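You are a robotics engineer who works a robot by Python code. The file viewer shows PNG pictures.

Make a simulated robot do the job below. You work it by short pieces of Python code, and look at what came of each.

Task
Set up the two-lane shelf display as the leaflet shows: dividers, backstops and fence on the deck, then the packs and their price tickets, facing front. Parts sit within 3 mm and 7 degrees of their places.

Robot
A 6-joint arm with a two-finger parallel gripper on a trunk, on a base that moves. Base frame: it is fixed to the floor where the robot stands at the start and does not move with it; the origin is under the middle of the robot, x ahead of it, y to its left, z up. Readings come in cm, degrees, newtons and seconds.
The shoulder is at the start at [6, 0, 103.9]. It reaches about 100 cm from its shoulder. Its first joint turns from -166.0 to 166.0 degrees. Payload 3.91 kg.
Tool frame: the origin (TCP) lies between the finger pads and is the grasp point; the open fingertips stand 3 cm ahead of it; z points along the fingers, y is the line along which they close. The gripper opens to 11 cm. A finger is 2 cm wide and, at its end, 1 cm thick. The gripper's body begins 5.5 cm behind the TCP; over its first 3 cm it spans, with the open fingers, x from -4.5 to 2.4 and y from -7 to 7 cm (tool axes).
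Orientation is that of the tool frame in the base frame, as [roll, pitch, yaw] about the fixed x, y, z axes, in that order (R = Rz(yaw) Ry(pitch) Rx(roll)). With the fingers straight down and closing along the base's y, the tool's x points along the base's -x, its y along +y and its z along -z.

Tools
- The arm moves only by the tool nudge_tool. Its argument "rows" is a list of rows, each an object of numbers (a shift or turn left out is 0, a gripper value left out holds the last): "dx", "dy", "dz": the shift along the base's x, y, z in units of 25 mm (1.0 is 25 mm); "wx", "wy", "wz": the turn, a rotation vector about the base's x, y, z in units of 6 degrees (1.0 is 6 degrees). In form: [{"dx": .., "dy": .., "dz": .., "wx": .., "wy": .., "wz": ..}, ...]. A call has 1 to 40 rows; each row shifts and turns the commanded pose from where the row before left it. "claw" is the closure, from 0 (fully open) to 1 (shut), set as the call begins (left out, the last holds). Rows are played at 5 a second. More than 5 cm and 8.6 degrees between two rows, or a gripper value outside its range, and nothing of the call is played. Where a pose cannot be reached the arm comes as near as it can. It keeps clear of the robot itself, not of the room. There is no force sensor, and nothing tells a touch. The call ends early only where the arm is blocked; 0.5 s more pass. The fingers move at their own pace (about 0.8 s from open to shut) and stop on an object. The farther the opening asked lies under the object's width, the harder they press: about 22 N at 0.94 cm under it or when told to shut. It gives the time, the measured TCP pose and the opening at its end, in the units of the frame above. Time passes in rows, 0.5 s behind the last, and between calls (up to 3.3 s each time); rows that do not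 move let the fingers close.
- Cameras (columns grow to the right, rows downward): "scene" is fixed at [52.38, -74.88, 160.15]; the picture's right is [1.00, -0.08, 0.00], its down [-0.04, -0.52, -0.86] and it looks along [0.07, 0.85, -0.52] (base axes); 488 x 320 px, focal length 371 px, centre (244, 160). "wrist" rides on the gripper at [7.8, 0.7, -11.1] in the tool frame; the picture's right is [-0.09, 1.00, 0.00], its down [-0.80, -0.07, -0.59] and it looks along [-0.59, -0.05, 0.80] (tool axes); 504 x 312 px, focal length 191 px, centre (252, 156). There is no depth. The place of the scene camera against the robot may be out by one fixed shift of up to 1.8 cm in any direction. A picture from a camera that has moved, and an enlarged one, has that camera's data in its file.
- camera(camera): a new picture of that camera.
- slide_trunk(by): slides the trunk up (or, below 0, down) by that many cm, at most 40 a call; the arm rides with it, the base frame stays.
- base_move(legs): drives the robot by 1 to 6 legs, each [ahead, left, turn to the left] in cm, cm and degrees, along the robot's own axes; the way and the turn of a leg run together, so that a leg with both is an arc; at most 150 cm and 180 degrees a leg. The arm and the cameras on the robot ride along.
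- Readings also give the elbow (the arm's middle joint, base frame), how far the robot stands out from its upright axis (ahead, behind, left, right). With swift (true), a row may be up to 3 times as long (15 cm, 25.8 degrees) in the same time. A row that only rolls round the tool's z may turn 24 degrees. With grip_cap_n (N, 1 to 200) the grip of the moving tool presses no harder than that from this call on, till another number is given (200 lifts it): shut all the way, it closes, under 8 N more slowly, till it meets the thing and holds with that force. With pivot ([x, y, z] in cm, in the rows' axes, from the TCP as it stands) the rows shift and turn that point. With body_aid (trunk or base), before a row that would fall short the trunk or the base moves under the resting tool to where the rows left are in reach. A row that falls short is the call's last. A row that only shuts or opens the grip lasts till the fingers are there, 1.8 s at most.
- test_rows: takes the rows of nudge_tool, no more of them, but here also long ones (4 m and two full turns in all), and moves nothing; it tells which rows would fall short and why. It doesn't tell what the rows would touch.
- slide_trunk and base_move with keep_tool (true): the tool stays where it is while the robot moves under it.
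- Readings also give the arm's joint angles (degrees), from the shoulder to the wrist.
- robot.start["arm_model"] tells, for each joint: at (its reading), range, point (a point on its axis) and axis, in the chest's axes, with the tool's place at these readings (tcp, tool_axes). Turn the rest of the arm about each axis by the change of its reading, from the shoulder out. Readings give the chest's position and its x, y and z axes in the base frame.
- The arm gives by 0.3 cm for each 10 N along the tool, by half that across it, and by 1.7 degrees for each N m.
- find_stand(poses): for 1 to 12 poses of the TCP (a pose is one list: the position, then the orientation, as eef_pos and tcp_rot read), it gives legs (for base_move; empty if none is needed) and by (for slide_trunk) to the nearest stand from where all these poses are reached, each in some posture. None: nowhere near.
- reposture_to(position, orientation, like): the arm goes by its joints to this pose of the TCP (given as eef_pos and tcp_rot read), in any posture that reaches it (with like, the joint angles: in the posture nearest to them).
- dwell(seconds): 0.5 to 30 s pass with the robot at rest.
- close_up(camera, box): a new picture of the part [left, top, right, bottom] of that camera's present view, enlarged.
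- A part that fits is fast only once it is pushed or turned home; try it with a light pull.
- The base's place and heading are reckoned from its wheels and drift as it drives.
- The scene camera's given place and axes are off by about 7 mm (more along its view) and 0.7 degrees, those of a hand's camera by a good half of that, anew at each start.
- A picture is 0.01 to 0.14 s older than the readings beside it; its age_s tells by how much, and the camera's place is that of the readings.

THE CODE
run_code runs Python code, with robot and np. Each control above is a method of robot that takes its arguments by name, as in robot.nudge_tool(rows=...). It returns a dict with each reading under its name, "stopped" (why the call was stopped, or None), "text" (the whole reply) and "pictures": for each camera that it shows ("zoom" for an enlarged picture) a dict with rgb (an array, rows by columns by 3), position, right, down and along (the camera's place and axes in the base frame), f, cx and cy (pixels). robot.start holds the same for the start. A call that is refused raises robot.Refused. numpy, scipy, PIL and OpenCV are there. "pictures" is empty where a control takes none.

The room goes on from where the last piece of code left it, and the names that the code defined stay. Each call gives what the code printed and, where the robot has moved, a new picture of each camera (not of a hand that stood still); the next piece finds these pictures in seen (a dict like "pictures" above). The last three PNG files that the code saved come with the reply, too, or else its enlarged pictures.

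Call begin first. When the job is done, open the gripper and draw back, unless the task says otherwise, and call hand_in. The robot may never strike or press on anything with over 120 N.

Request:
begin()

```text
The code runs in /workdir/runs/start0.
clock: 0.0
eef_pos: [31.58, -36.89, 109.76]
tcp_rot: [179.8, 0.0, -180.0]
grip_width: 10.98
joint angles: [46.9, 21.9, 0.0, 85.3, 0.0, 72.8, -46.9]
elbow: [13.69, -8.3, 145.79]
trunk travel left (down, up): [-45.4, 8.6]
robot x, y, heading: [0.08, -0.01, -0.2]
stands out: [41.7, 28.0, 28.0, 43.9]
chest position: [0.07, -0.02, 103.94]
chest axes: [[1.0, 0.0, -0.0003], [0.0, 1.0, 0.001], [0.0003, -0.001, 1.0]]
at 0 s; pictures: scene, wrist
```

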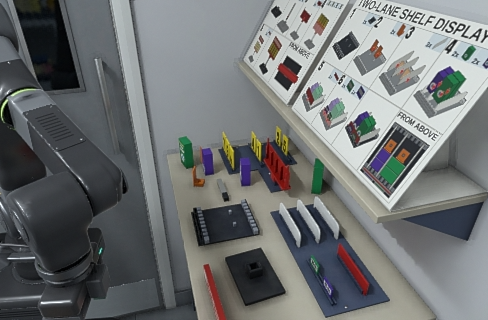

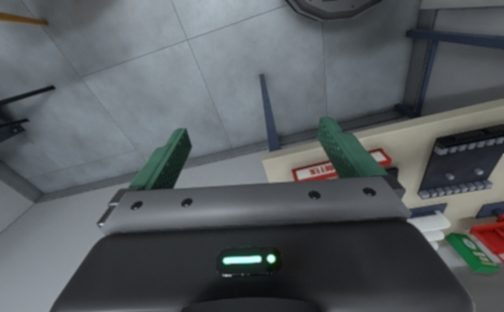

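```python
print(robot.start.keys())
print(robot.start['arm_model'])
for k,v in robot.start['pictures'].items():
    print(k,{a:b for a,b in v.items() if a!='rgb'})
r=robot.close_up(camera='scene',box=[300,0,488,215])
print(r['text'])
r=robot.close_up(camera='scene',box=[230,0,360,110])
r=robot.close_up(camera='scene',box=[160,110,400,320])
```

```text
dict_keys(['stopped', 'text', 'clock', 'eef_pos', 'tcp_rot', 'grip_width', 'joint angles', 'elbow', 'trunk travel left (down, up)', 'robot x, y, heading', 'stands out', 'chest position', 'chest axes', 'pictures', 'arm_model'])
{'at': [46.9, 21.9, 0.0, 85.26, 0.0, 72.85, -46.9], 'range': [[-164.0, 164.0], [-84.0, 118.0], [0.0, 0.0], [2.0, 152.0], [-164.0, 164.0], [-115.0, 115.0], [-172.0, 172.0]], 'point': [[5.97, 0.09, -17.99], [5.96, 0.11, 0.01], [9.25, -3.39, 11.99], [13.74, -8.17, 41.79], [20.25, -15.14, 33.62], [31.48, -36.68, 26.43], [31.49, -36.69, 19.43]], 'axis': [[0.0003, -0.001, -1.0], [0.7302, 0.6832, -0.0005], [0.0, 0.0, 0.0], [0.7302, 0.6832, -0.0005], [0.6529, -0.698, -0.294], [0.7302, 0.6832, -0.0005], [0.0003, -0.001, -1.0]], 'slides': [False, False, False, False, False, False, False], 'tcp': [31.49, -36.7, 5.93], 'tool_axes': [[-1.0, 0.0, -0.0003], [0.0, 1.0, -0.001], [0.0003, -0.001, -1.0]]}
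scene {'position': array([ 52.38, -74.88, 160.15]), 'right': array([ 0.9969, -0.0789,  0.    ]), 'down': array([-0.0409, -0.5163, -0.8554]), 'along': array([ 0.0675,  0.8527, -0.5179]), 'f': 370.8, 'cx': 244.0, 'cy': 160.0, 'age_s': 0.073}
wrist {'position': array([ 23.73, -36.23, 120.87]), 'right': array([ 0.0883,  0.9961, -0.    ]), 'down': array([ 0.7997, -0.0709,  0.5962]), 'along': array([ 0.5938, -0.0527, -0.8029]), 'f': 191.1, 'cx': 252.0, 'cy': 156.0, 'age_s': 0.013}
1.49 times; it has an f, cx and cy of its own
at 0 s; pictures: 002_zoom.png, 003_zoom.png, 004_zoom.png
```

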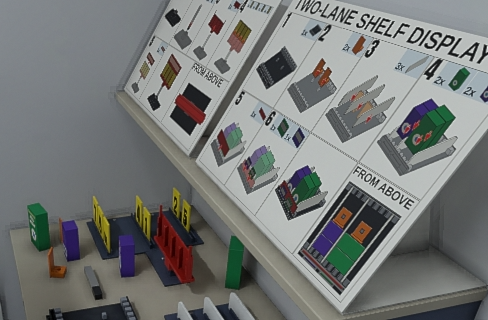

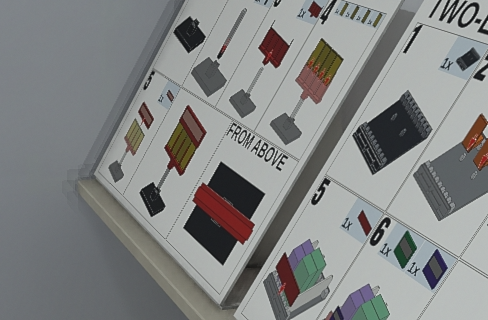

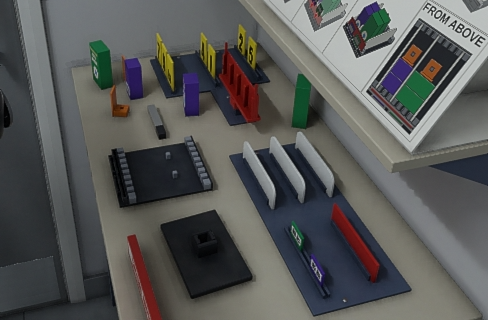

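```python
import cv2
from PIL import Image
def save(name,rgb,s=1):
    im=np.asarray(rgb)
    if s!=1: im=cv2.resize(im,None,fx=s,fy=s,interpolation=cv2.INTER_CUBIC)
    Image.fromarray(im.astype(np.uint8)).save(name)
def zoom(cam,box,name=None,s=2):
    r=robot.close_up(camera=cam,box=box)
    p=r['pictures']['zoom']
    if name: save(name,p['rgb'],s)
    return p
a=zoom('scene',[325,15,425,85],'a.png')
a=zoom('scene',[395,45,488,125],'b.png')
a=zoom('scene',[350,115,450,205],'c.png')
print(a['rgb'].shape)
```

```text
(320, 488, 3)
at 0 s; pictures: a.png, b.png, c.png
```

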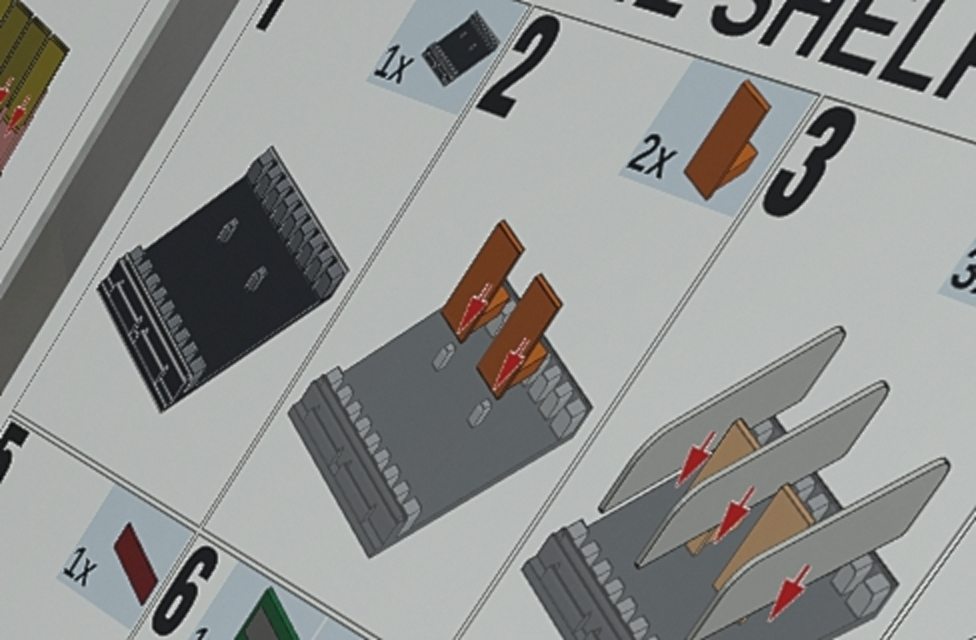

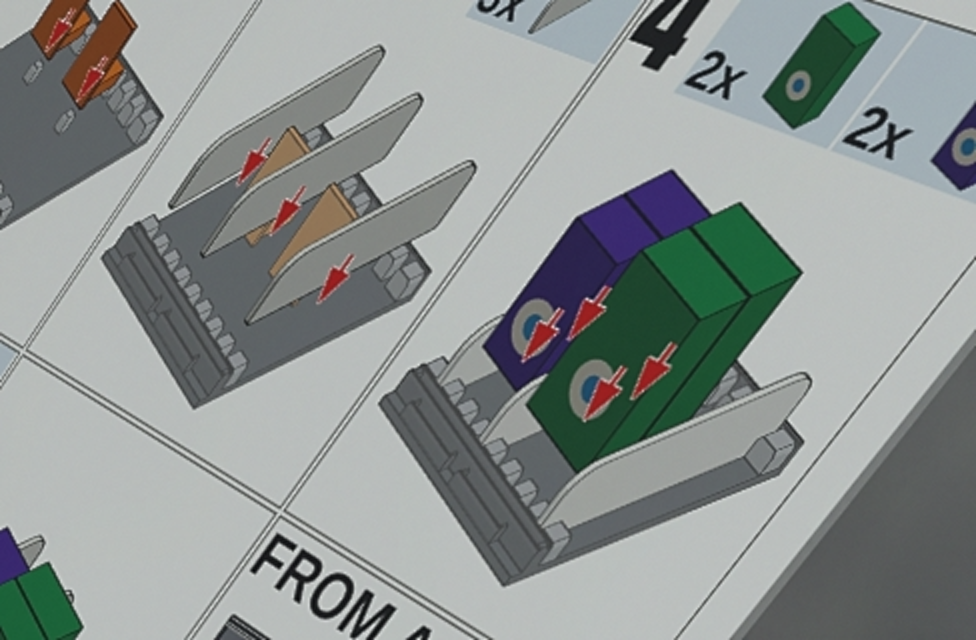

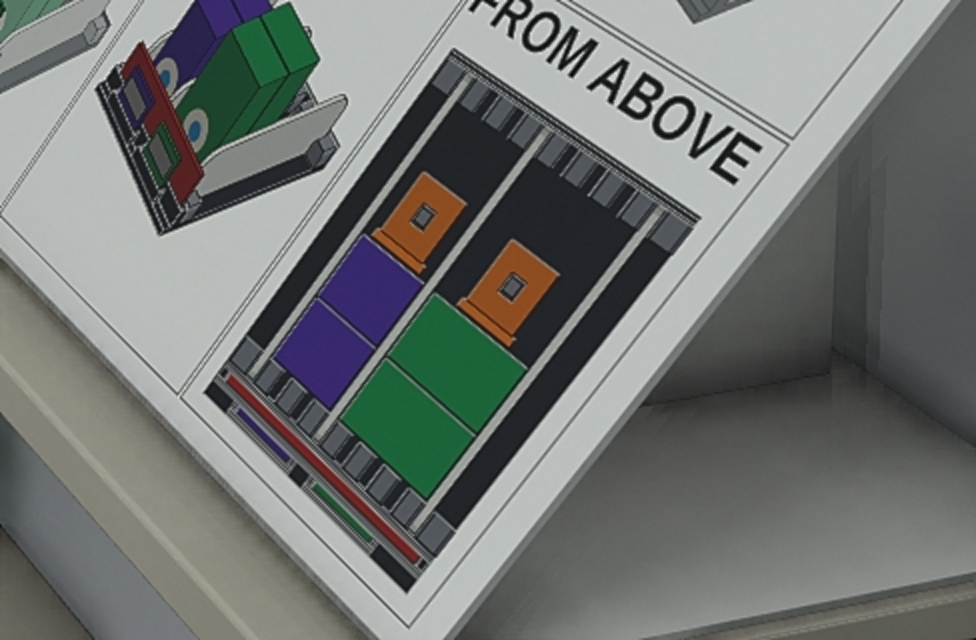

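```python
a=zoom('scene',[295,70,395,150],'a.png')
a=zoom('scene',[170,120,270,210],'b.png')
a=zoom('scene',[180,190,280,255],'c.png')
```

```text
at 0 s; pictures: a.png, b.png, c.png
```

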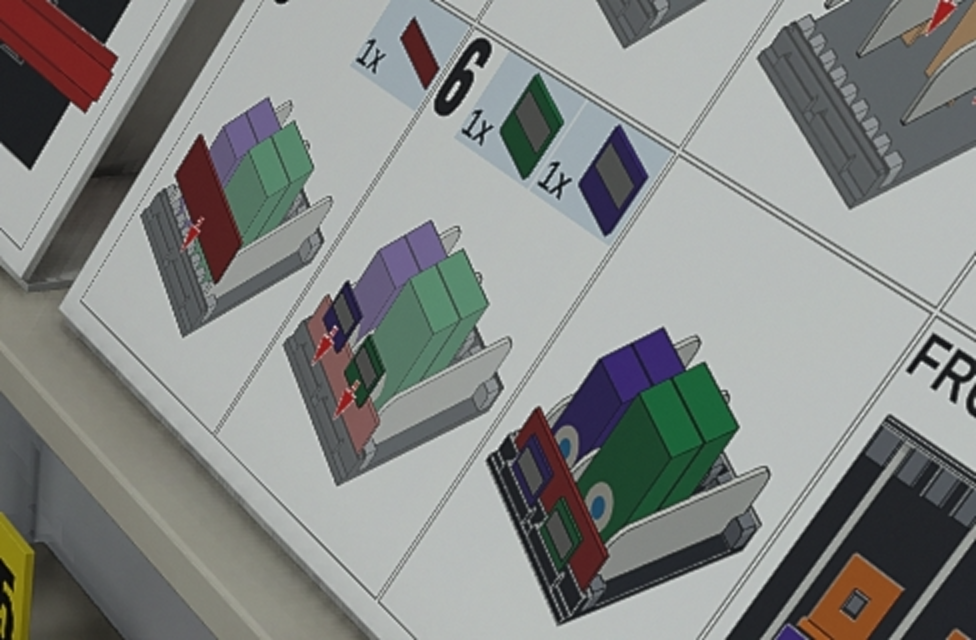

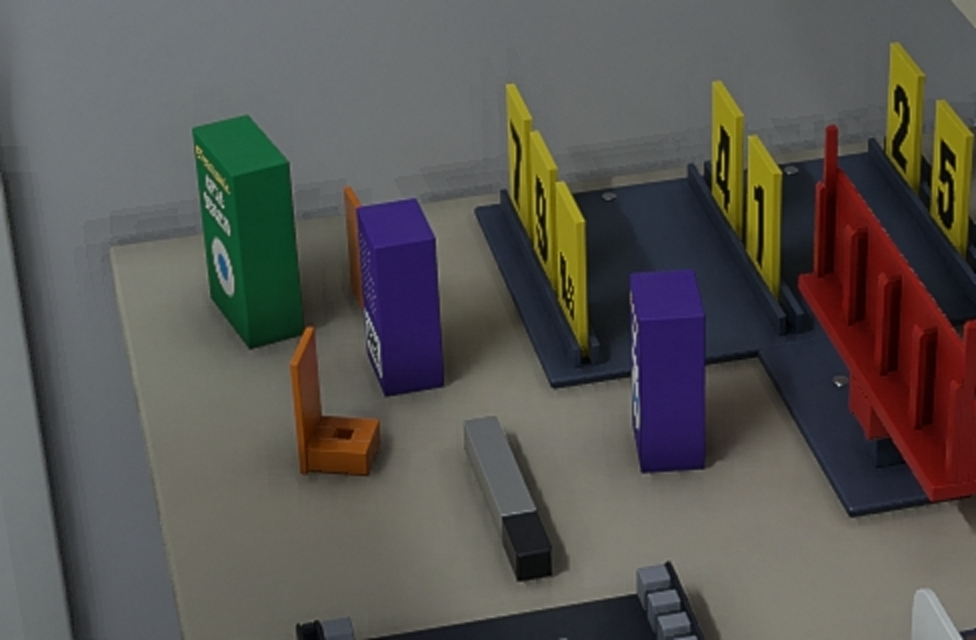

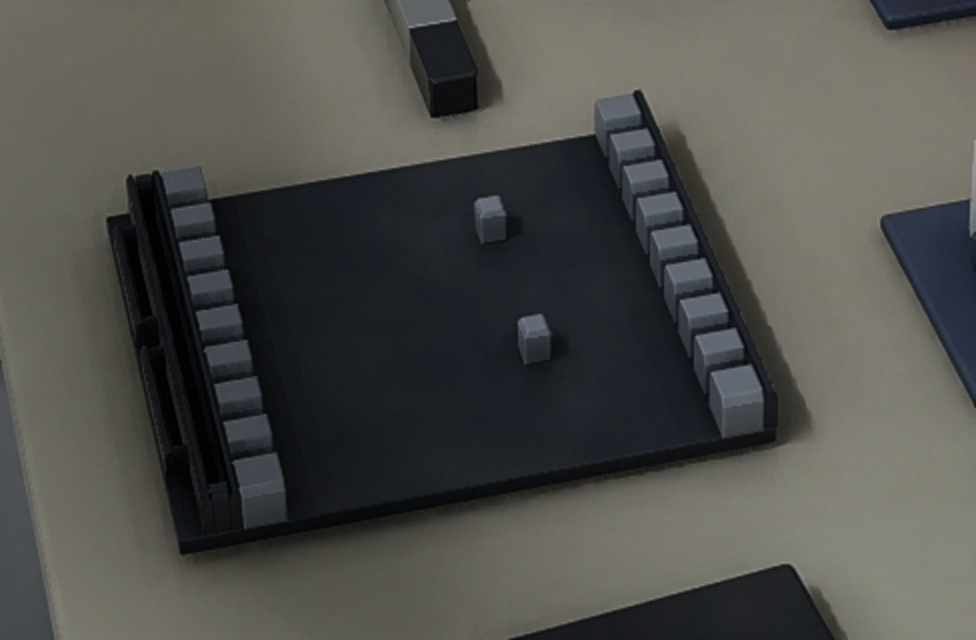

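```python
a=zoom('scene',[265,185,365,255],'a.png')
a=zoom('scene',[290,235,400,320],'b.png')
a=zoom('scene',[235,115,345,205],'c.png')
```

```text
at 0 s; pictures: a.png, b.png, c.png
```

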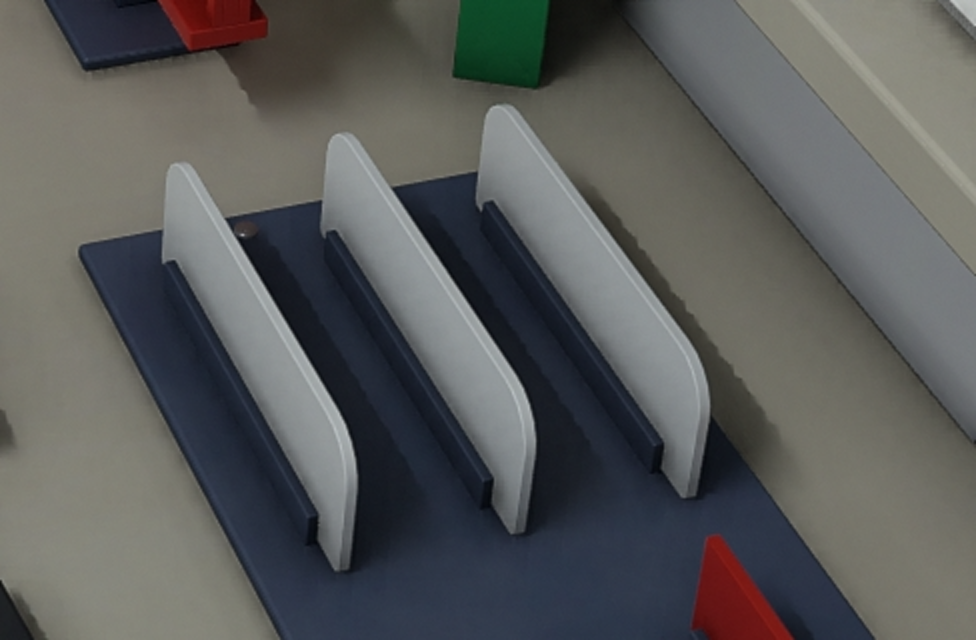

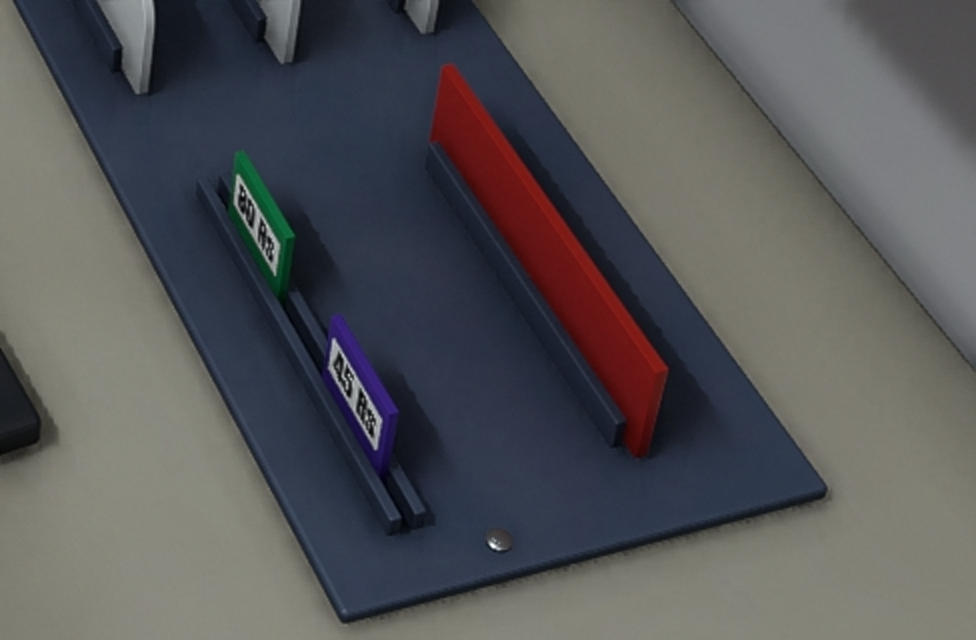

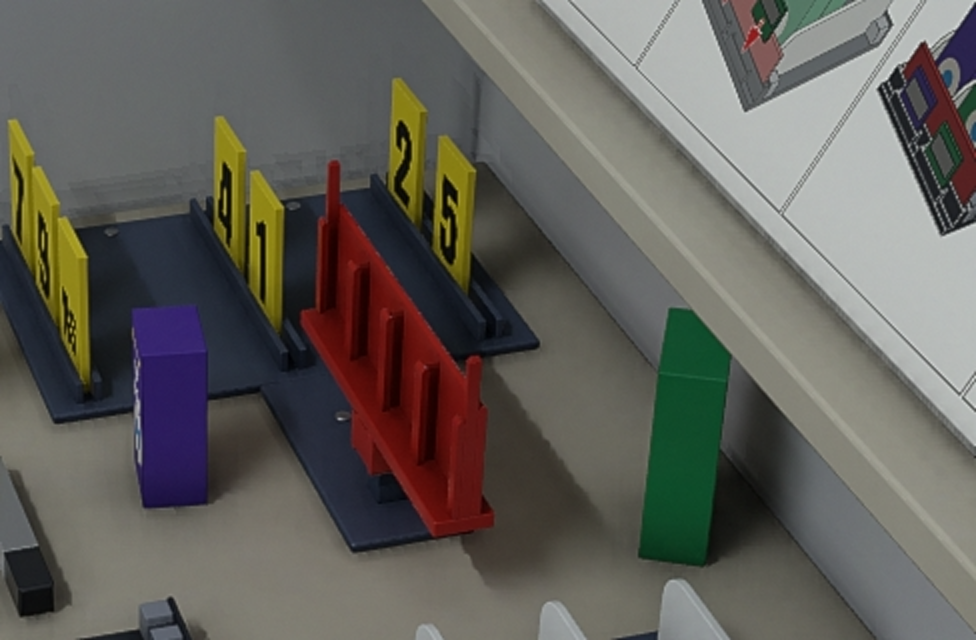

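```python
from scipy.spatial.transform import Rotation as Rot
np.set_printoptions(precision=2,suppress=True,linewidth=150)
def ray(p,u,v):
    d=np.array(p['along'])+np.array(p['right'])*(u-p['cx'])/p['f']+np.array(p['down'])*(v-p['cy'])/p['f']
    return np.array(p['position'],float),d/np.linalg.norm(d)
def onz(p,u,v,z):
    o,d=ray(p,u,v); return o+d*(z-o[2])/d[2]
def proj(p,X):
    X=np.asarray(X,float)-p['position']
    a=X@p['along']
    return np.stack([p['cx']+p['f']*(X@p['right'])/a,p['cy']+p['f']*(X@p['down'])/a],-1)
def tri(rays):
    A=np.zeros((3,3));b=np.zeros(3)
    for o,d in rays:
        M=np.eye(3)-np.outer(d,d);A+=M;b+=M@o
    X=np.linalg.solve(A,b)
    return X,[float(np.linalg.norm(np.cross(X-o,d))) for o,d in rays]
S0=robot.start['pictures']['scene'];W0=robot.start['pictures']['wrist']
w=zoom('wrist',[380,110,504,290],'a.png')
print({a:b for a,b in w.items() if a!='rgb'},w['rgb'].shape)
save('b.png',W0['rgb'],2.5)
save('c.png',S0['rgb'],2.5)
```

```text
{'position': array([ 23.73, -36.23, 120.87]), 'right': array([ 0.09,  1.  , -0.  ]), 'down': array([ 0.8 , -0.07,  0.6 ]), 'along': array([ 0.59, -0.05, -0.8 ]), 'f': 331.3, 'cx': 67.2, 'cy': 79.7, 'age_s': 0.013} (312, 504, 3)
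at 0 s; pictures: a.png, b.png, c.png
```

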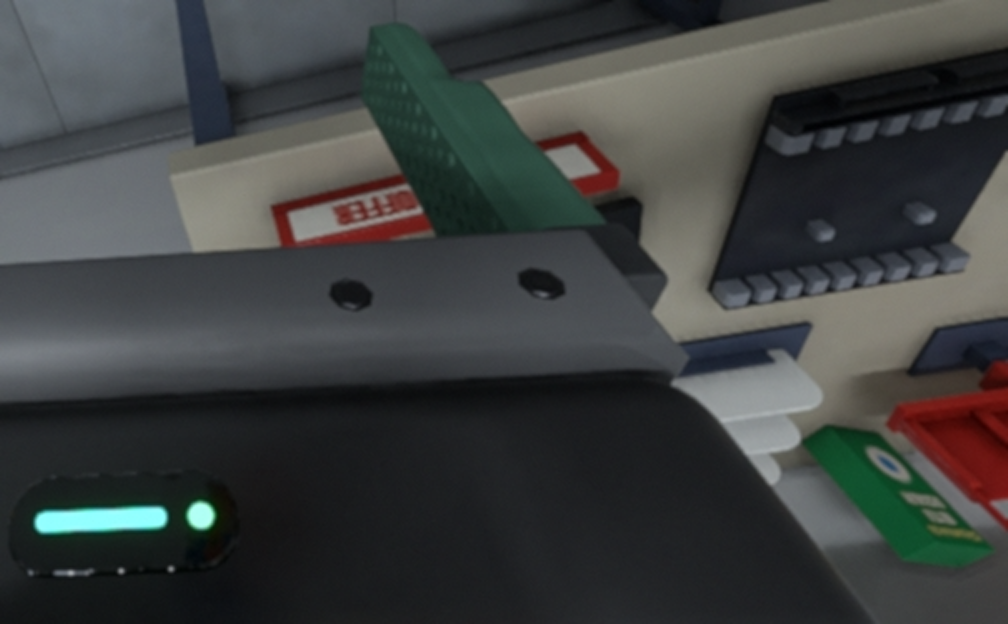

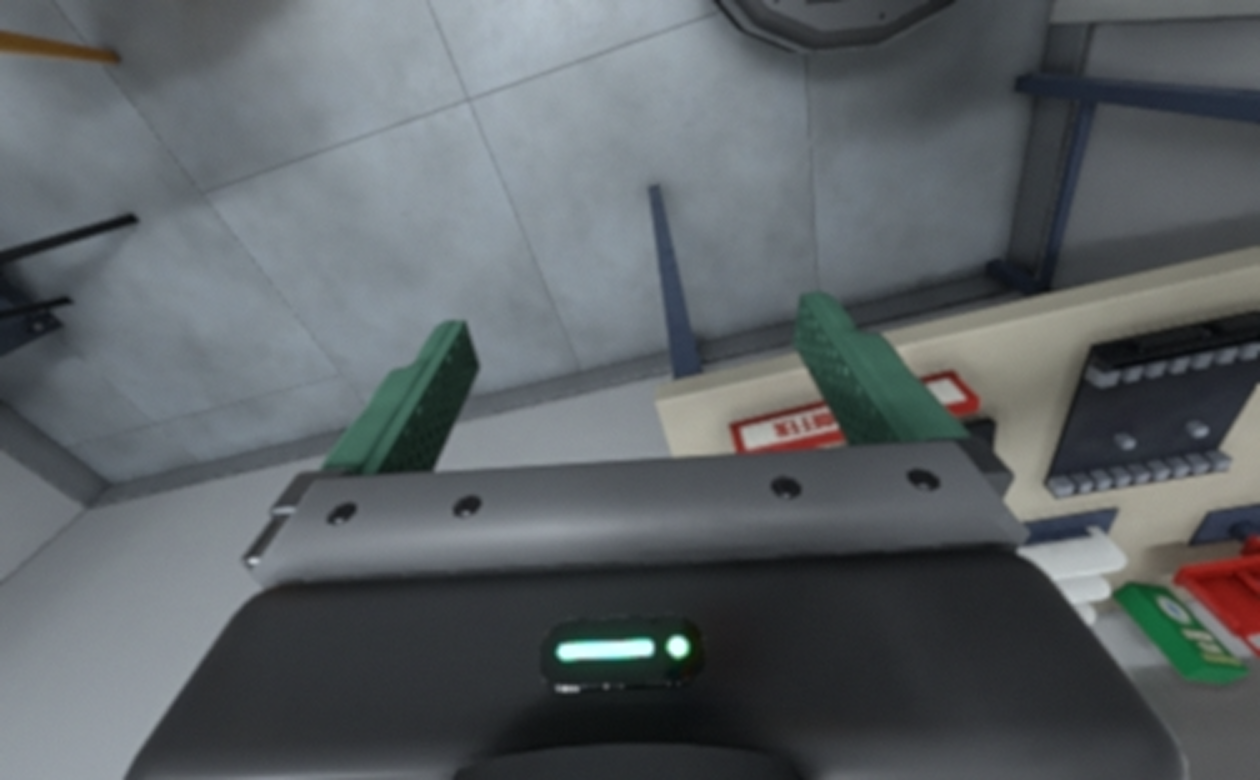

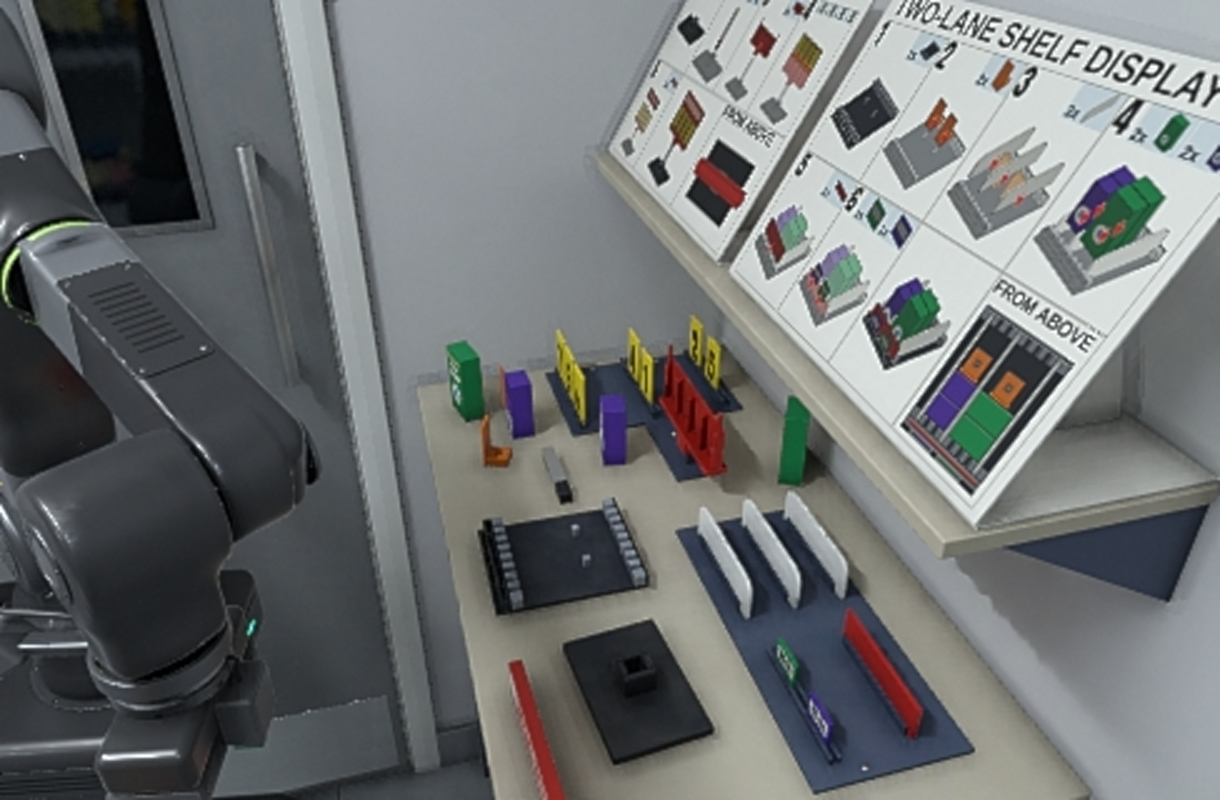

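```python
for a,b in [((1125,440),(586,559)),((1197,428),(575,529)),((1116,509),(677,531)),((1114,593),(779,482))]:
    print(tri([ray(W0,a[0]/2.5,a[1]/2.5),ray(S0,b[0]/2.5,b[1]/2.5)]))
```

```text
(array([56.07,  5.08, 90.08]), [0.5434297056902488, 0.5434297056902653])
(array([55.11, 10.51, 90.09]), [0.5351004756952544, 0.5351004756952623])
(array([67.29, 10.68, 88.91]), [0.4932085743595321, 0.49320857435953236])
(array([80.94, 16.26, 90.77]), [0.9158678916832124, 0.915867891683203])
at 0 s; pictures: none, as the robot has not moved
```

```python
pts={'table FL':(416,387),'table front':(494,798),'table back L':(724,345),'table back R':(1088,797),'deck FR':(498,614),'deck BR':(649,587),'deck FL':(478,531),
'green1':(466,420),'purple1':(514,437),'purple2':(604,464),'green2':(779,482),'bs1':(485,465),'div1 near':(747,617),'div2':(796,605),'div3':(842,596),'div1 far':(699,541),'fence near':(915,736),'fence far':(843,640),'tickets':(833,760),'offer':(516,690)}
for k,(u,v) in pts.items(): print(k,onz(S0,u/2.5,v/2.5,88))
# shelf
for z in (110,115,120,125,130):
    print(z,[onz(S0,u/2.5,v/2.5,z) for u,v in [(945,545),(595,152),(1218,483)]])
```

```text
table FL [32.33 50.12 88.  ]
table front [ 46.28 -22.64  88.  ]
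table back L [82.11 60.05 88.  ]
table back R [ 98.4  -26.66  88.  ]
deck FR [46.09  0.06 88.  ]
deck BR [62.95  2.99 88.  ]
deck FL [43.32 14.46 88.  ]
green1 [40.51 39.97 88.  ]
purple1 [47.5  34.94 88.  ]
purple2 [59.66 27.36 88.  ]
green2 [82.24 21.47 88.  ]
bs1 [43.67 28.39 88.  ]
div1 near [73.   -2.53 88.  ]
div2 [78.76 -1.14 88.  ]
div3 [84.22 -0.15 88.  ]
div1 far [69.86 10.47 88.  ]
fence near [ 85.55 -19.14  88.  ]
fence far [82.39 -6.65 88.  ]
tickets [ 77.11 -21.14  88.  ]
offer [ 48.12 -10.66  88.  ]
110 [array([ 84.8 , -17.67, 110.  ]), array([ 63.19,  97.25, 110.  ]), array([112.92, -11.21, 110.  ])]
115 [array([ 81.57, -23.38, 115.  ]), array([ 62.11,  80.08, 115.  ]), array([106.89, -17.56, 115.  ])]
120 [array([ 78.34, -29.08, 120.  ]), array([ 61.04,  62.92, 120.  ]), array([100.85, -23.91, 120.  ])]
125 [array([ 75.11, -34.78, 125.  ]), array([ 59.96,  45.76, 125.  ]), array([ 94.81, -30.26, 125.  ])]
130 [array([ 71.87, -40.49, 130.  ]), array([ 58.88,  28.6 , 130.  ]), array([ 88.78, -36.6 , 130.  ])]
at 0 s; pictures: none, as the robot has not moved
```

```python
import time, pickle
ST={'r':robot.start}
def Rm(rpy): return Rot.from_euler('xyz',rpy,degrees=True).as_matrix()
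def rpy(R): return Rot.from_matrix(R).as_euler('xyz',degrees=True)
def Rz(a): return Rot.from_euler('z',a,degrees=True).as_matrix()
def Ry(a): return Rot.from_euler('y',a,degrees=True).as_matrix()
def Rx(a): return Rot.from_euler('x',a,degrees=True).as_matrix()
R0=np.diag([-1.,1,-1])
CMD={'p':np.array(robot.start['eef_pos'],float),'R':Rm(robot.start['tcp_rot'])}
def meas(r=None):
    r=r or ST['r']; return np.array(r['eef_pos'],float),Rm(r['tcp_rot'])
def mkrows(p0,Ra,p1,Rb,v=2.5,w=6,ease=True):
    rv=Rot.from_matrix(Rb@Ra.T).as_rotvec(degrees=True); dp=np.array(p1,float)-p0
    n=int(max(1,np.ceil(np.linalg.norm(dp)/v-1e-9),np.ceil(np.linalg.norm(rv)/w-1e-9)))
    if ease and n>=3:
        wt=np.array([.35,.7]+[1]*(n-2)+[.7,.35])
    else: wt=np.ones(n)
    wt=wt/wt.sum()
    return [dict(dx=float(dp[0]*s/2.5),dy=float(dp[1]*s/2.5),dz=float(dp[2]*s/2.5),wx=float(rv[0]*s/6),wy=float(rv[1]*s/6),wz=float(rv[2]*s/6)) for s in wt]
def show(r):
    print('t',r['clock'],'pos',r['eef_pos'],'rot',r['tcp_rot'],'w',r['grip_width'],'q',r['joint angles'],'stop',r['stopped'])
def play(rows,quiet=False,**kw):
    for i in range(0,len(rows),40):
        r=robot.nudge_tool(rows=rows[i:i+40],**kw); ST['r']=r
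        if r['stopped']:
            print(r['text']); CMD['p'],CMD['R']=meas(r); raise RuntimeError('stopped')
    if not quiet: show(r)
    return r
def go(p=None,R=None,v=2.5,w=6,quiet=False,**kw):
    p=CMD['p'] if p is None else np.array(p,float); R=CMD['R'] if R is None else R
    rows=mkrows(CMD['p'],CMD['R'],p,R,v,w)
    r=play(rows,quiet,**kw); CMD['p']=p.copy();CMD['R']=R.copy()
    return r
TH=10.9
rows=mkrows(CMD['p'],CMD['R'],[42,5,112],Rz(TH)@R0)
print(robot.test_rows(rows=rows)['text'])
r=go([42,5,112],Rz(TH)@R0)
print(r['text']); print(r['pictures'].keys())
```

```text
every row is in reach
t 4.4 pos [41.95, 5.13, 111.89] rot [-179.8, 0.1, -168.9] w 10.98 q [-18.4, 9.8, 0.0, 96.0, -0.2, 74.0, 7.5] stop None
clock: 4.4
eef_pos: [41.95, 5.13, 111.89]
tcp_rot: [-179.8, 0.1, -168.9]
grip_width: 10.98
joint angles: [-18.4, 9.8, 0.0, 96.0, -0.2, 74.0, 7.5]
elbow: [8.05, 0.68, 146.99]
joints allow a turn about the tool's z of: [160.0, -180.0]
trunk travel left (down, up): [-45.4, 8.6]
robot x, y, heading: [0.08, -0.01, -0.2]
stands out: [46.7, 28.0, 28.0, 28.0]
chest position: [0.07, 0.1, 103.92]
chest axes: [[1.0, 0.0, -0.0004], [0.0, 1.0, -0.0002], [0.0004, 0.0002, 1.0]]
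dict_keys([])
at 4 s; pictures: scene, wrist
```

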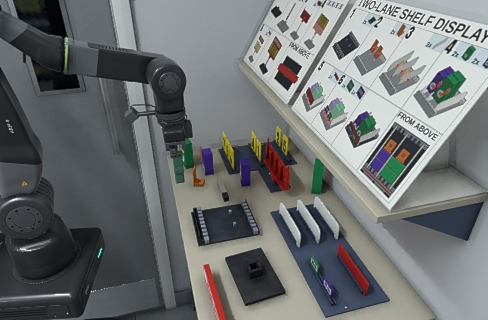

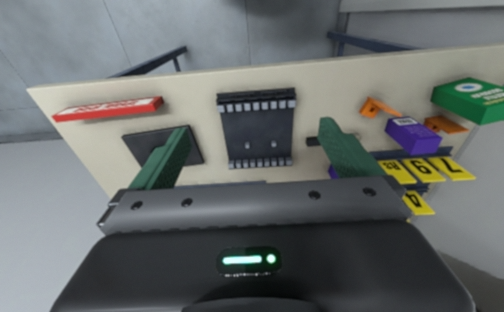

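```python
V={}
def hires(cam,box=None,k=4,name=None):
    W,H=(504,312) if cam=='wrist' else (488,320)
    r=robot.camera(camera=cam); base=r['pictures'][cam]
    if box is None: box=[0,0,W,H]
    tw,th=W/k,H/k
    l,t,rr,b=box
    nx=int(np.ceil((rr-l)/tw-1e-6)); ny=int(np.ceil((b-t)/th-1e-6))
    l=min(l,W-nx*tw); t=min(t,H-ny*th)
    im=np.zeros((ny*H,nx*W,3),np.uint8)
    for j in range(ny):
        for i in range(nx):
            bx=[l+i*tw,t+j*th,l+(i+1)*tw,t+(j+1)*th]
            z=robot.close_up(camera=cam,box=[float(x) for x in bx])['pictures']['zoom']
            ex=(base['cx']-bx[0])*k; ey=(base['cy']-bx[1])*k
            if abs(z['cx']-ex)>.3 or abs(z['cy']-ey)>.3: print('mismatch',bx,z['cx'],ex,z['cy'],ey,z['f'])
            im[j*H:(j+1)*H,i*W:(i+1)*W]=z['rgb']
    p={a:np.array(base[a],float) for a in('position','right','down','along')}
    p.update(rgb=im,f=z['f'],cx=(base['cx']-l)*k,cy=(base['cy']-t)*k,cam=cam)
    rr_=r if 'eef_pos' in r else ST['r']
    p['tp'],p['tR']=meas(rr_); p['q']=rr_['joint angles']; p['w']=rr_['grip_width']
    if name: V[name]=p
    return p
t=time.time()
r=robot.camera(camera='wrist'); print(r.keys(), r['text'])
p=hires('wrist',[0,40,504,196],4,'w1')
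print(time.time()-t,p['rgb'].shape,p['f'])
save('a.png',p['rgb'][:,:1008]);save('b.png',p['rgb'][:,1008:]);
```

```text
dict_keys(['stopped', 'text', 'taken', 'pictures']) taken
5.108143329620361 (624, 2016, 3) 764.6
at 4 s; pictures: a.png, b.png
```

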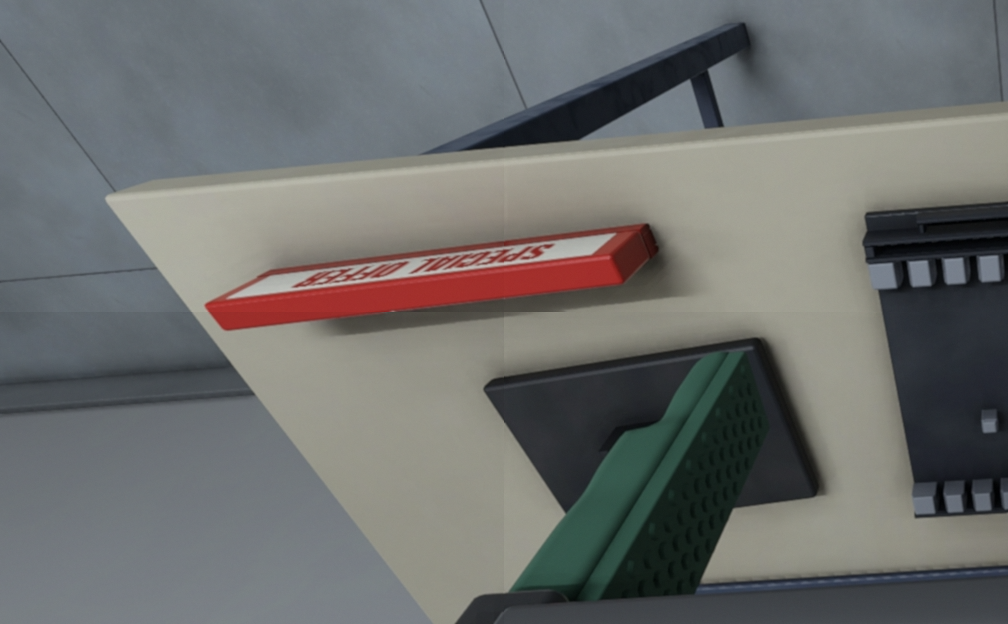

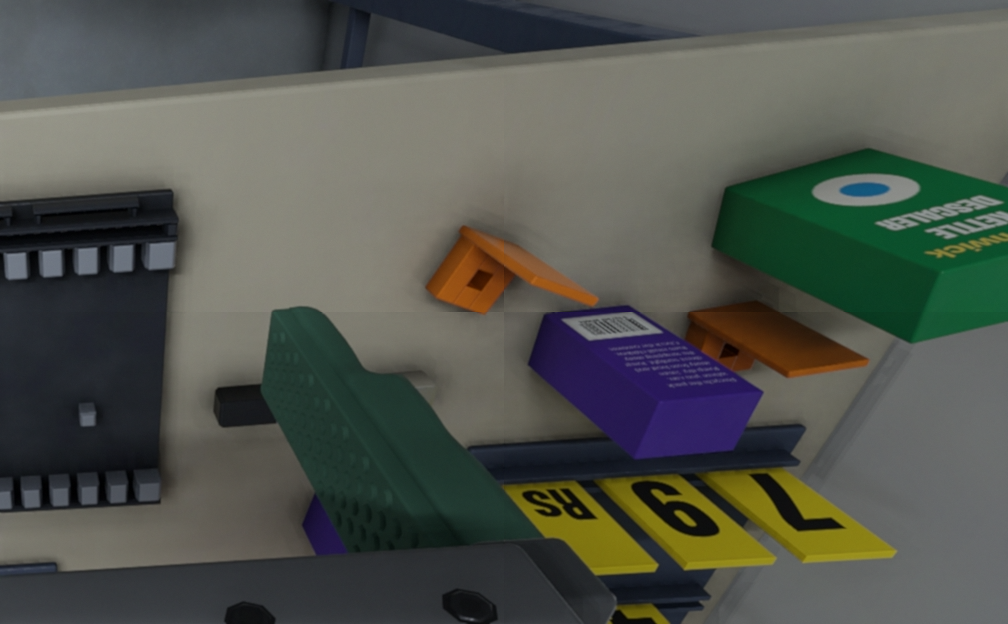

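```python
def OR(yaw=0,pitch=0): return Rz(TH+yaw)@Ry(-pitch)@R0
print(robot.test_rows(rows=mkrows(CMD['p'],CMD['R'],[52,7,110],OR(0,55)))['text'])
r=go([52,7,110],OR(0,55))
p=hires('wrist',[0,0,504,208],3,'w2')
save('a.png',cv2.rotate(p['rgb'],cv2.ROTATE_180))
s=hires('scene',None,4,'s1')
save('b.png',s['rgb'][0:900,100:1100])
```

```text
would fall short: row 10, 11, 12 (row 10: the arm can't take that pose from this posture; short by 0.3 cm and 2.0 degrees; the last pose is in reach with the trunk moved by 5.0 cm; with body_aid the robot looks for a place from which the rows are in reach)
t 7.0 pos [50.67, 6.72, 110.1] rot [179.7, 47.4, -169.4] w 10.98 q [-15.5, 9.5, 0.0, 120.4, -49.8, 4.4, 53.1] stop None
at 7 s; pictures: scene, wrist, a.png, b.png
```

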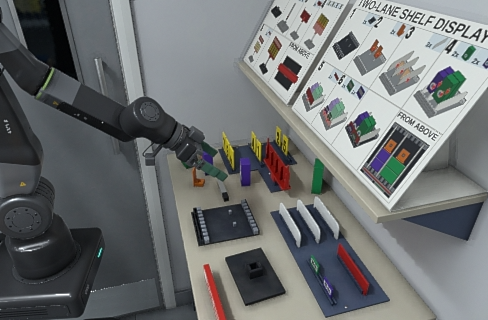

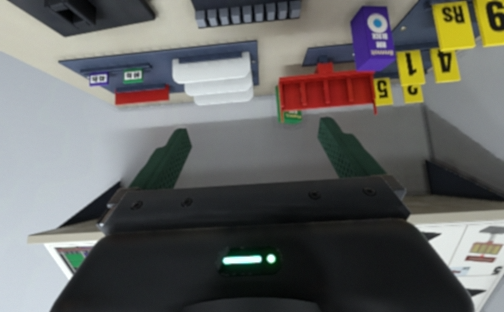

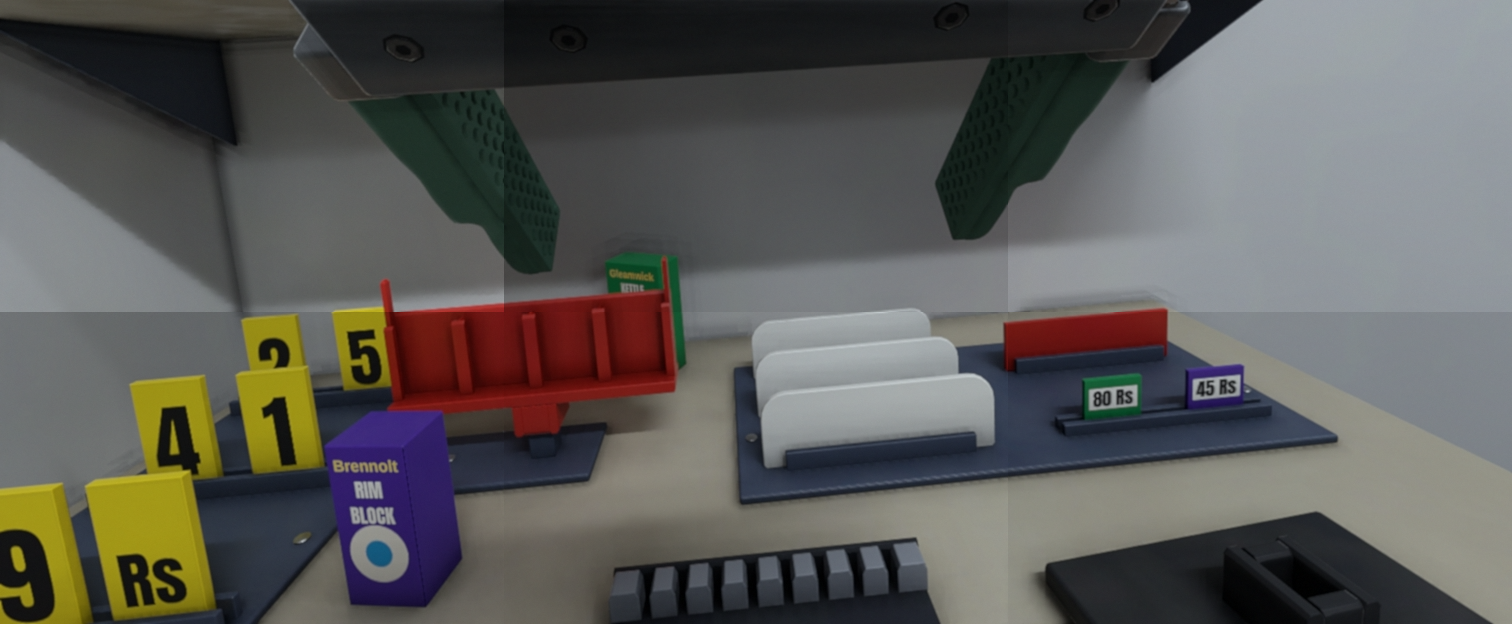

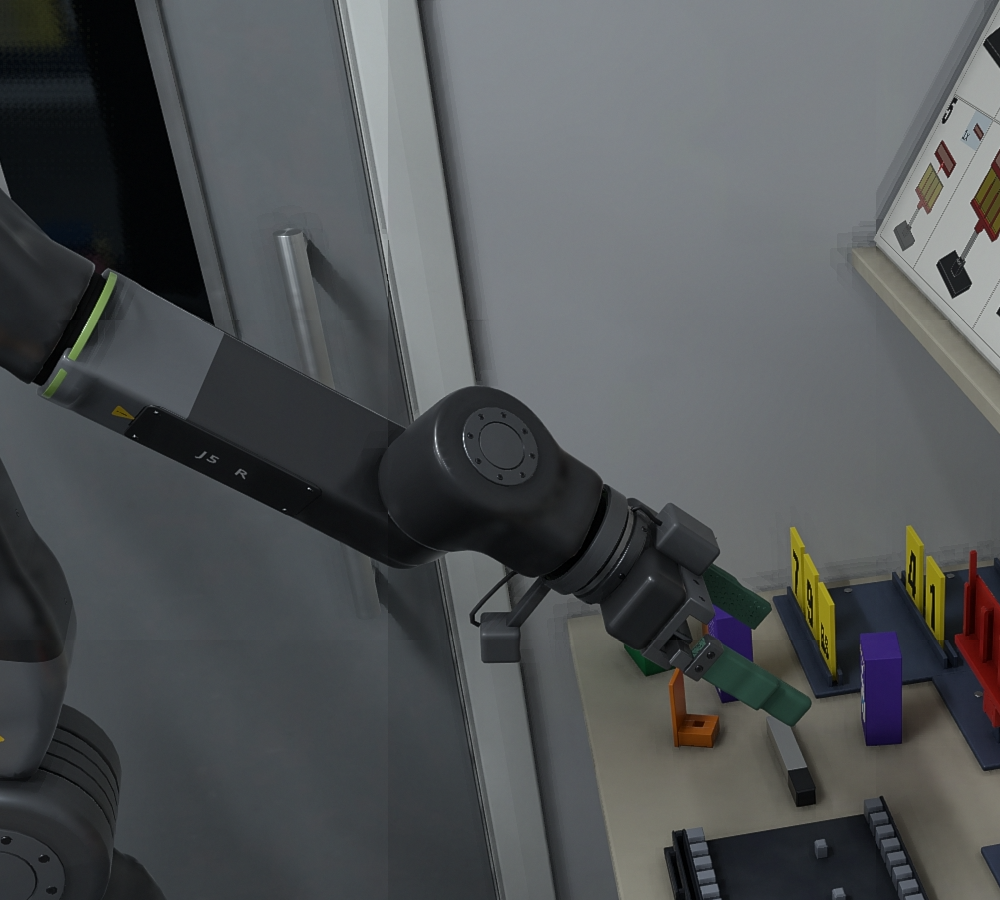

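```python
print(r['text'])
AM=robot.start['arm_model']
JI=[0,1,3,4,5,6]
def fk(q,chest=None):
    chest=np.array(ST['r']['chest position']) if chest is None else np.array(chest)
    R=np.eye(3);t=np.zeros(3);pts=[];Rs=[]
    for j in JI:
        a=np.array(AM['axis'][j]);a/=np.linalg.norm(a);c=np.array(AM['point'][j])
        Rj=Rot.from_rotvec(a*np.radians(q[j]-AM['at'][j])).as_matrix()
        pts.append(R@c+t+chest)
        t=t+R@(c-Rj@c);R=R@Rj;Rs.append(R)
    return R@np.array(AM['tcp'])+t+chest,R@np.array(AM['tool_axes']).T,pts,Rs
p_,R_,pts,Rs=fk(r['joint angles']);print(p_,rpy(R_),np.array(pts))
CMD['p'],CMD['R']=meas()
p=hires('wrist',[0,104,504,312],3,'w2b')
save('a.png',p['rgb'])
save('b.png',s['rgb'][100:1000,900:1952])
```

```text
clock: 7.0
eef_pos: [50.67, 6.72, 110.1]
tcp_rot: [179.7, 47.4, -169.4]
grip_width: 10.98
joint angles: [-15.5, 9.5, 0.0, 120.4, -49.8, 4.4, 53.1]
elbow: [8.25, 0.65, 147.25]
out of reach, approached as far as the arm can: row 10 (row 10: the arm can't take that pose from this posture; short by 0.3 cm and 2.0 degrees)
joints allow a turn about the tool's z of: [120.0, -240.0]
trunk travel left (down, up): [-45.4, 8.6]
robot x, y, heading: [0.08, -0.01, -0.2]
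stands out: [54.6, 28.0, 28.0, 28.0]
chest position: [0.05, 0.08, 103.92]
chest axes: [[1.0, 0.0, -0.0002], [0.0, 1.0, -0.0001], [0.0002, 0.0001, 1.0]]
[ 50.62   6.97 110.18] [ 179.78   47.36 -169.42] [[  6.02   0.17  85.93]
 [  6.01   0.18 103.93]
 [  8.08   0.81 147.17]
 [ 13.51   2.3  135.95]
 [ 35.81   4.11 124.07]
 [ 40.87   5.09 119.33]]
at 7 s; pictures: a.png, b.png
```

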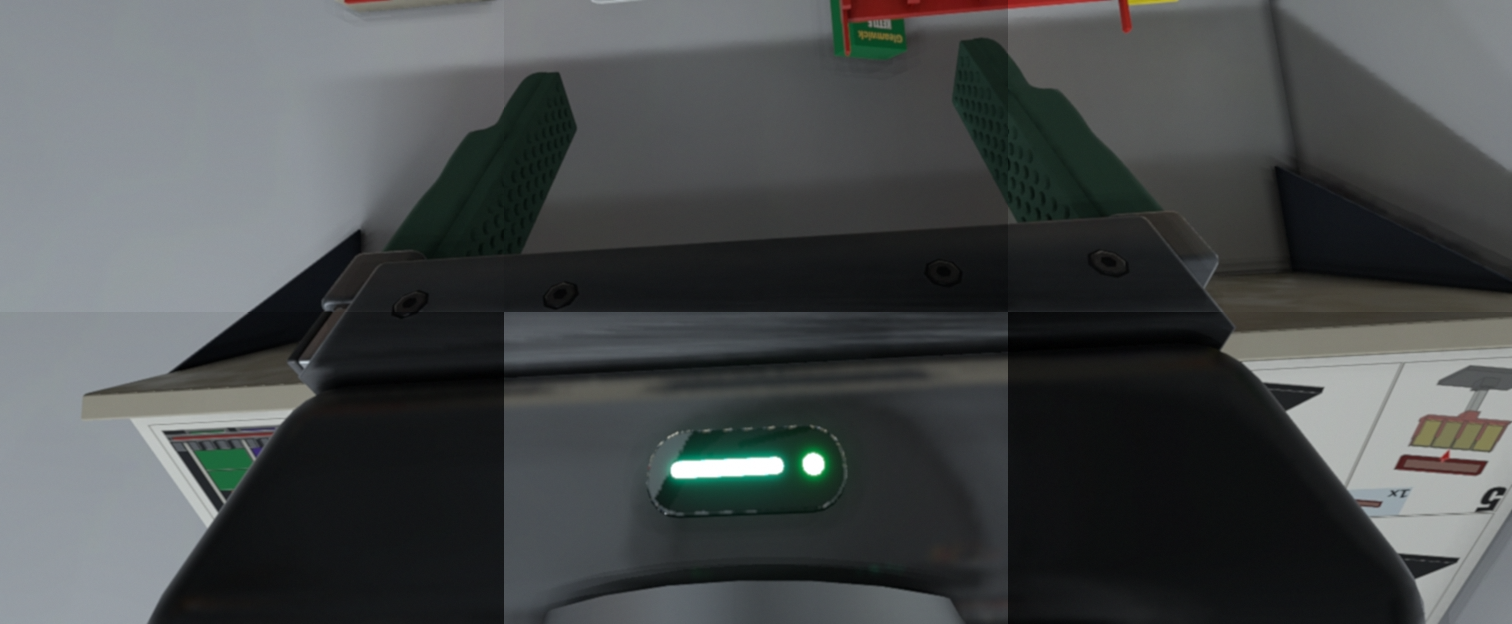

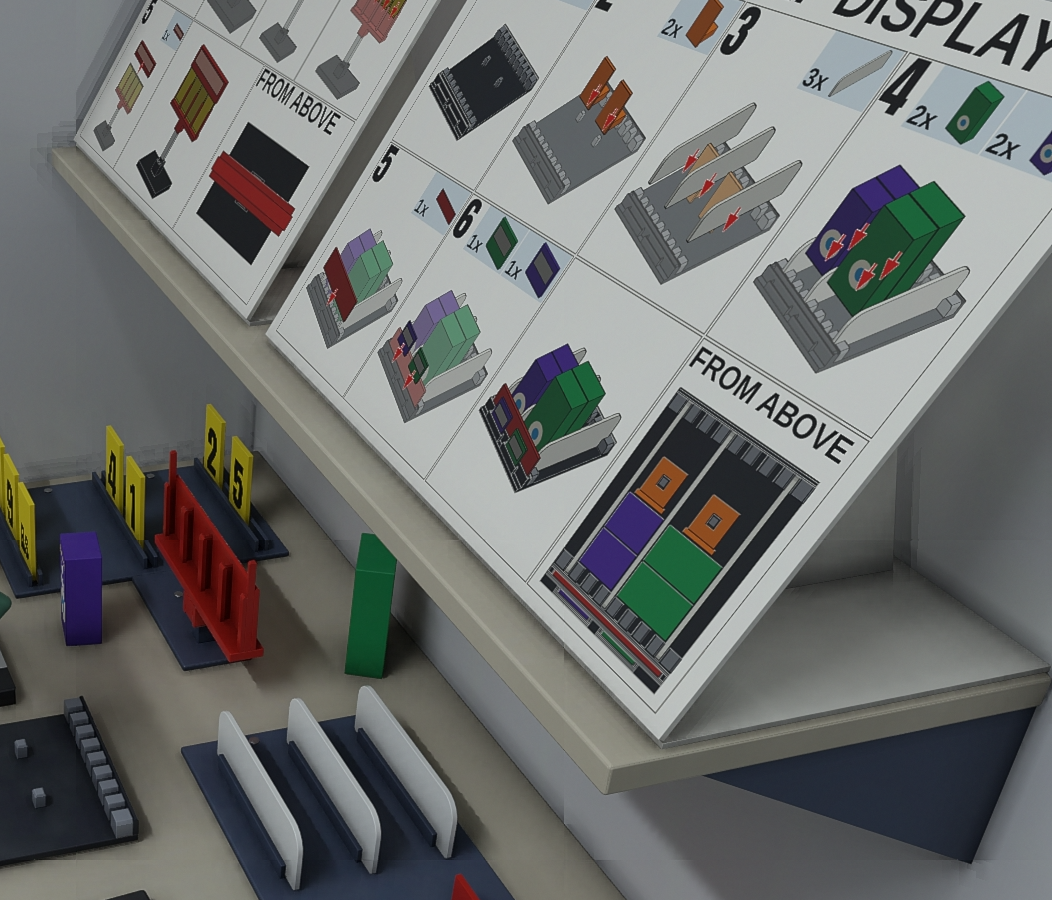

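```python
def TT(X): # base -> table axes (d, s, z)
    return np.asarray(X,float)@Rz(TH)
def TB(X): return np.asarray(X,float)@Rz(TH).T
for a,b in [((83,395),(608,794)),((81,418),(610,768)),((361,230),(970,862)),((171,372),(705,776))]:
    X,e=tri([ray(V['w2b'],*a),ray(s,b[0]+900,b[1]+100)]);print(X,TT(X),e)
def go(p=None,R=None,v=2.5,w=6,quiet=False,test=True,**kw):
    p=CMD['p'] if p is None else np.array(p,float); R=CMD['R'] if R is None else R
    rows=mkrows(CMD['p'],CMD['R'],p,R,v,w)
    if test and len(rows)<=40:
        t=robot.test_rows(rows=rows)['text']
        if 'every row is in reach' not in t: raise RuntimeError(t)
    r=play(rows,quiet,**kw); CMD['p']=p.copy();CMD['R']=R.copy()
    return r
def play(rows,quiet=False,**kw):
    for i in range(0,len(rows),40):
        r=robot.nudge_tool(rows=rows[i:i+40],**kw); ST['r']=r
        if r['stopped'] or 'out of reach' in r['text'] or 'block' in r['text']:
            print(r['text']); CMD['p'],CMD['R']=meas(r); raise RuntimeError('stopped')
    if not quiet: show(r)
    return r
r=go([50,7,110],OR(0,20))
r=go([52,8.5,103],OR(0,0))
print(CMD['p'],rpy(CMD['R']))
p=hires('wrist',[168,0,336,208],6,'d1')
print(p['rgb'].shape)
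save('a.png',p['rgb'])
```

```text
[ 77.59 -30.5  119.68] [ 70.42 -44.62 119.68] [0.3223284848387797, 0.32232848483875187]
[ 77.46 -30.42 120.97] [ 70.31 -44.52 120.97] [0.33546040128723326, 0.3354604012872413]
[ 98.76 -26.2  110.4 ] [ 92.02 -44.4  110.4 ] [0.24188248255704733, 0.24188248255705308]
[ 82.18 -29.51 119.56] [ 75.12 -44.52 119.56] [0.26594623031664794, 0.2659462303166427]
t 8.9 pos [50.02, 7.13, 110.06] rot [-179.7, 20.1, -168.7] w 10.98 q [-18.9, 13.4, 0.0, 98.3, -4.0, 48.3, 9.8] stop None
t 11.2 pos [51.88, 8.61, 103.14] rot [-179.9, 0.3, -168.7] w 10.98 q [-18.6, 28.3, 0.0, 88.1, -0.1, 63.3, 7.4] stop None
[ 52.    8.5 103. ] [-180.     0.  -169.1]
(1248, 1008, 3)
at 11 s; pictures: scene, wrist, a.png
```

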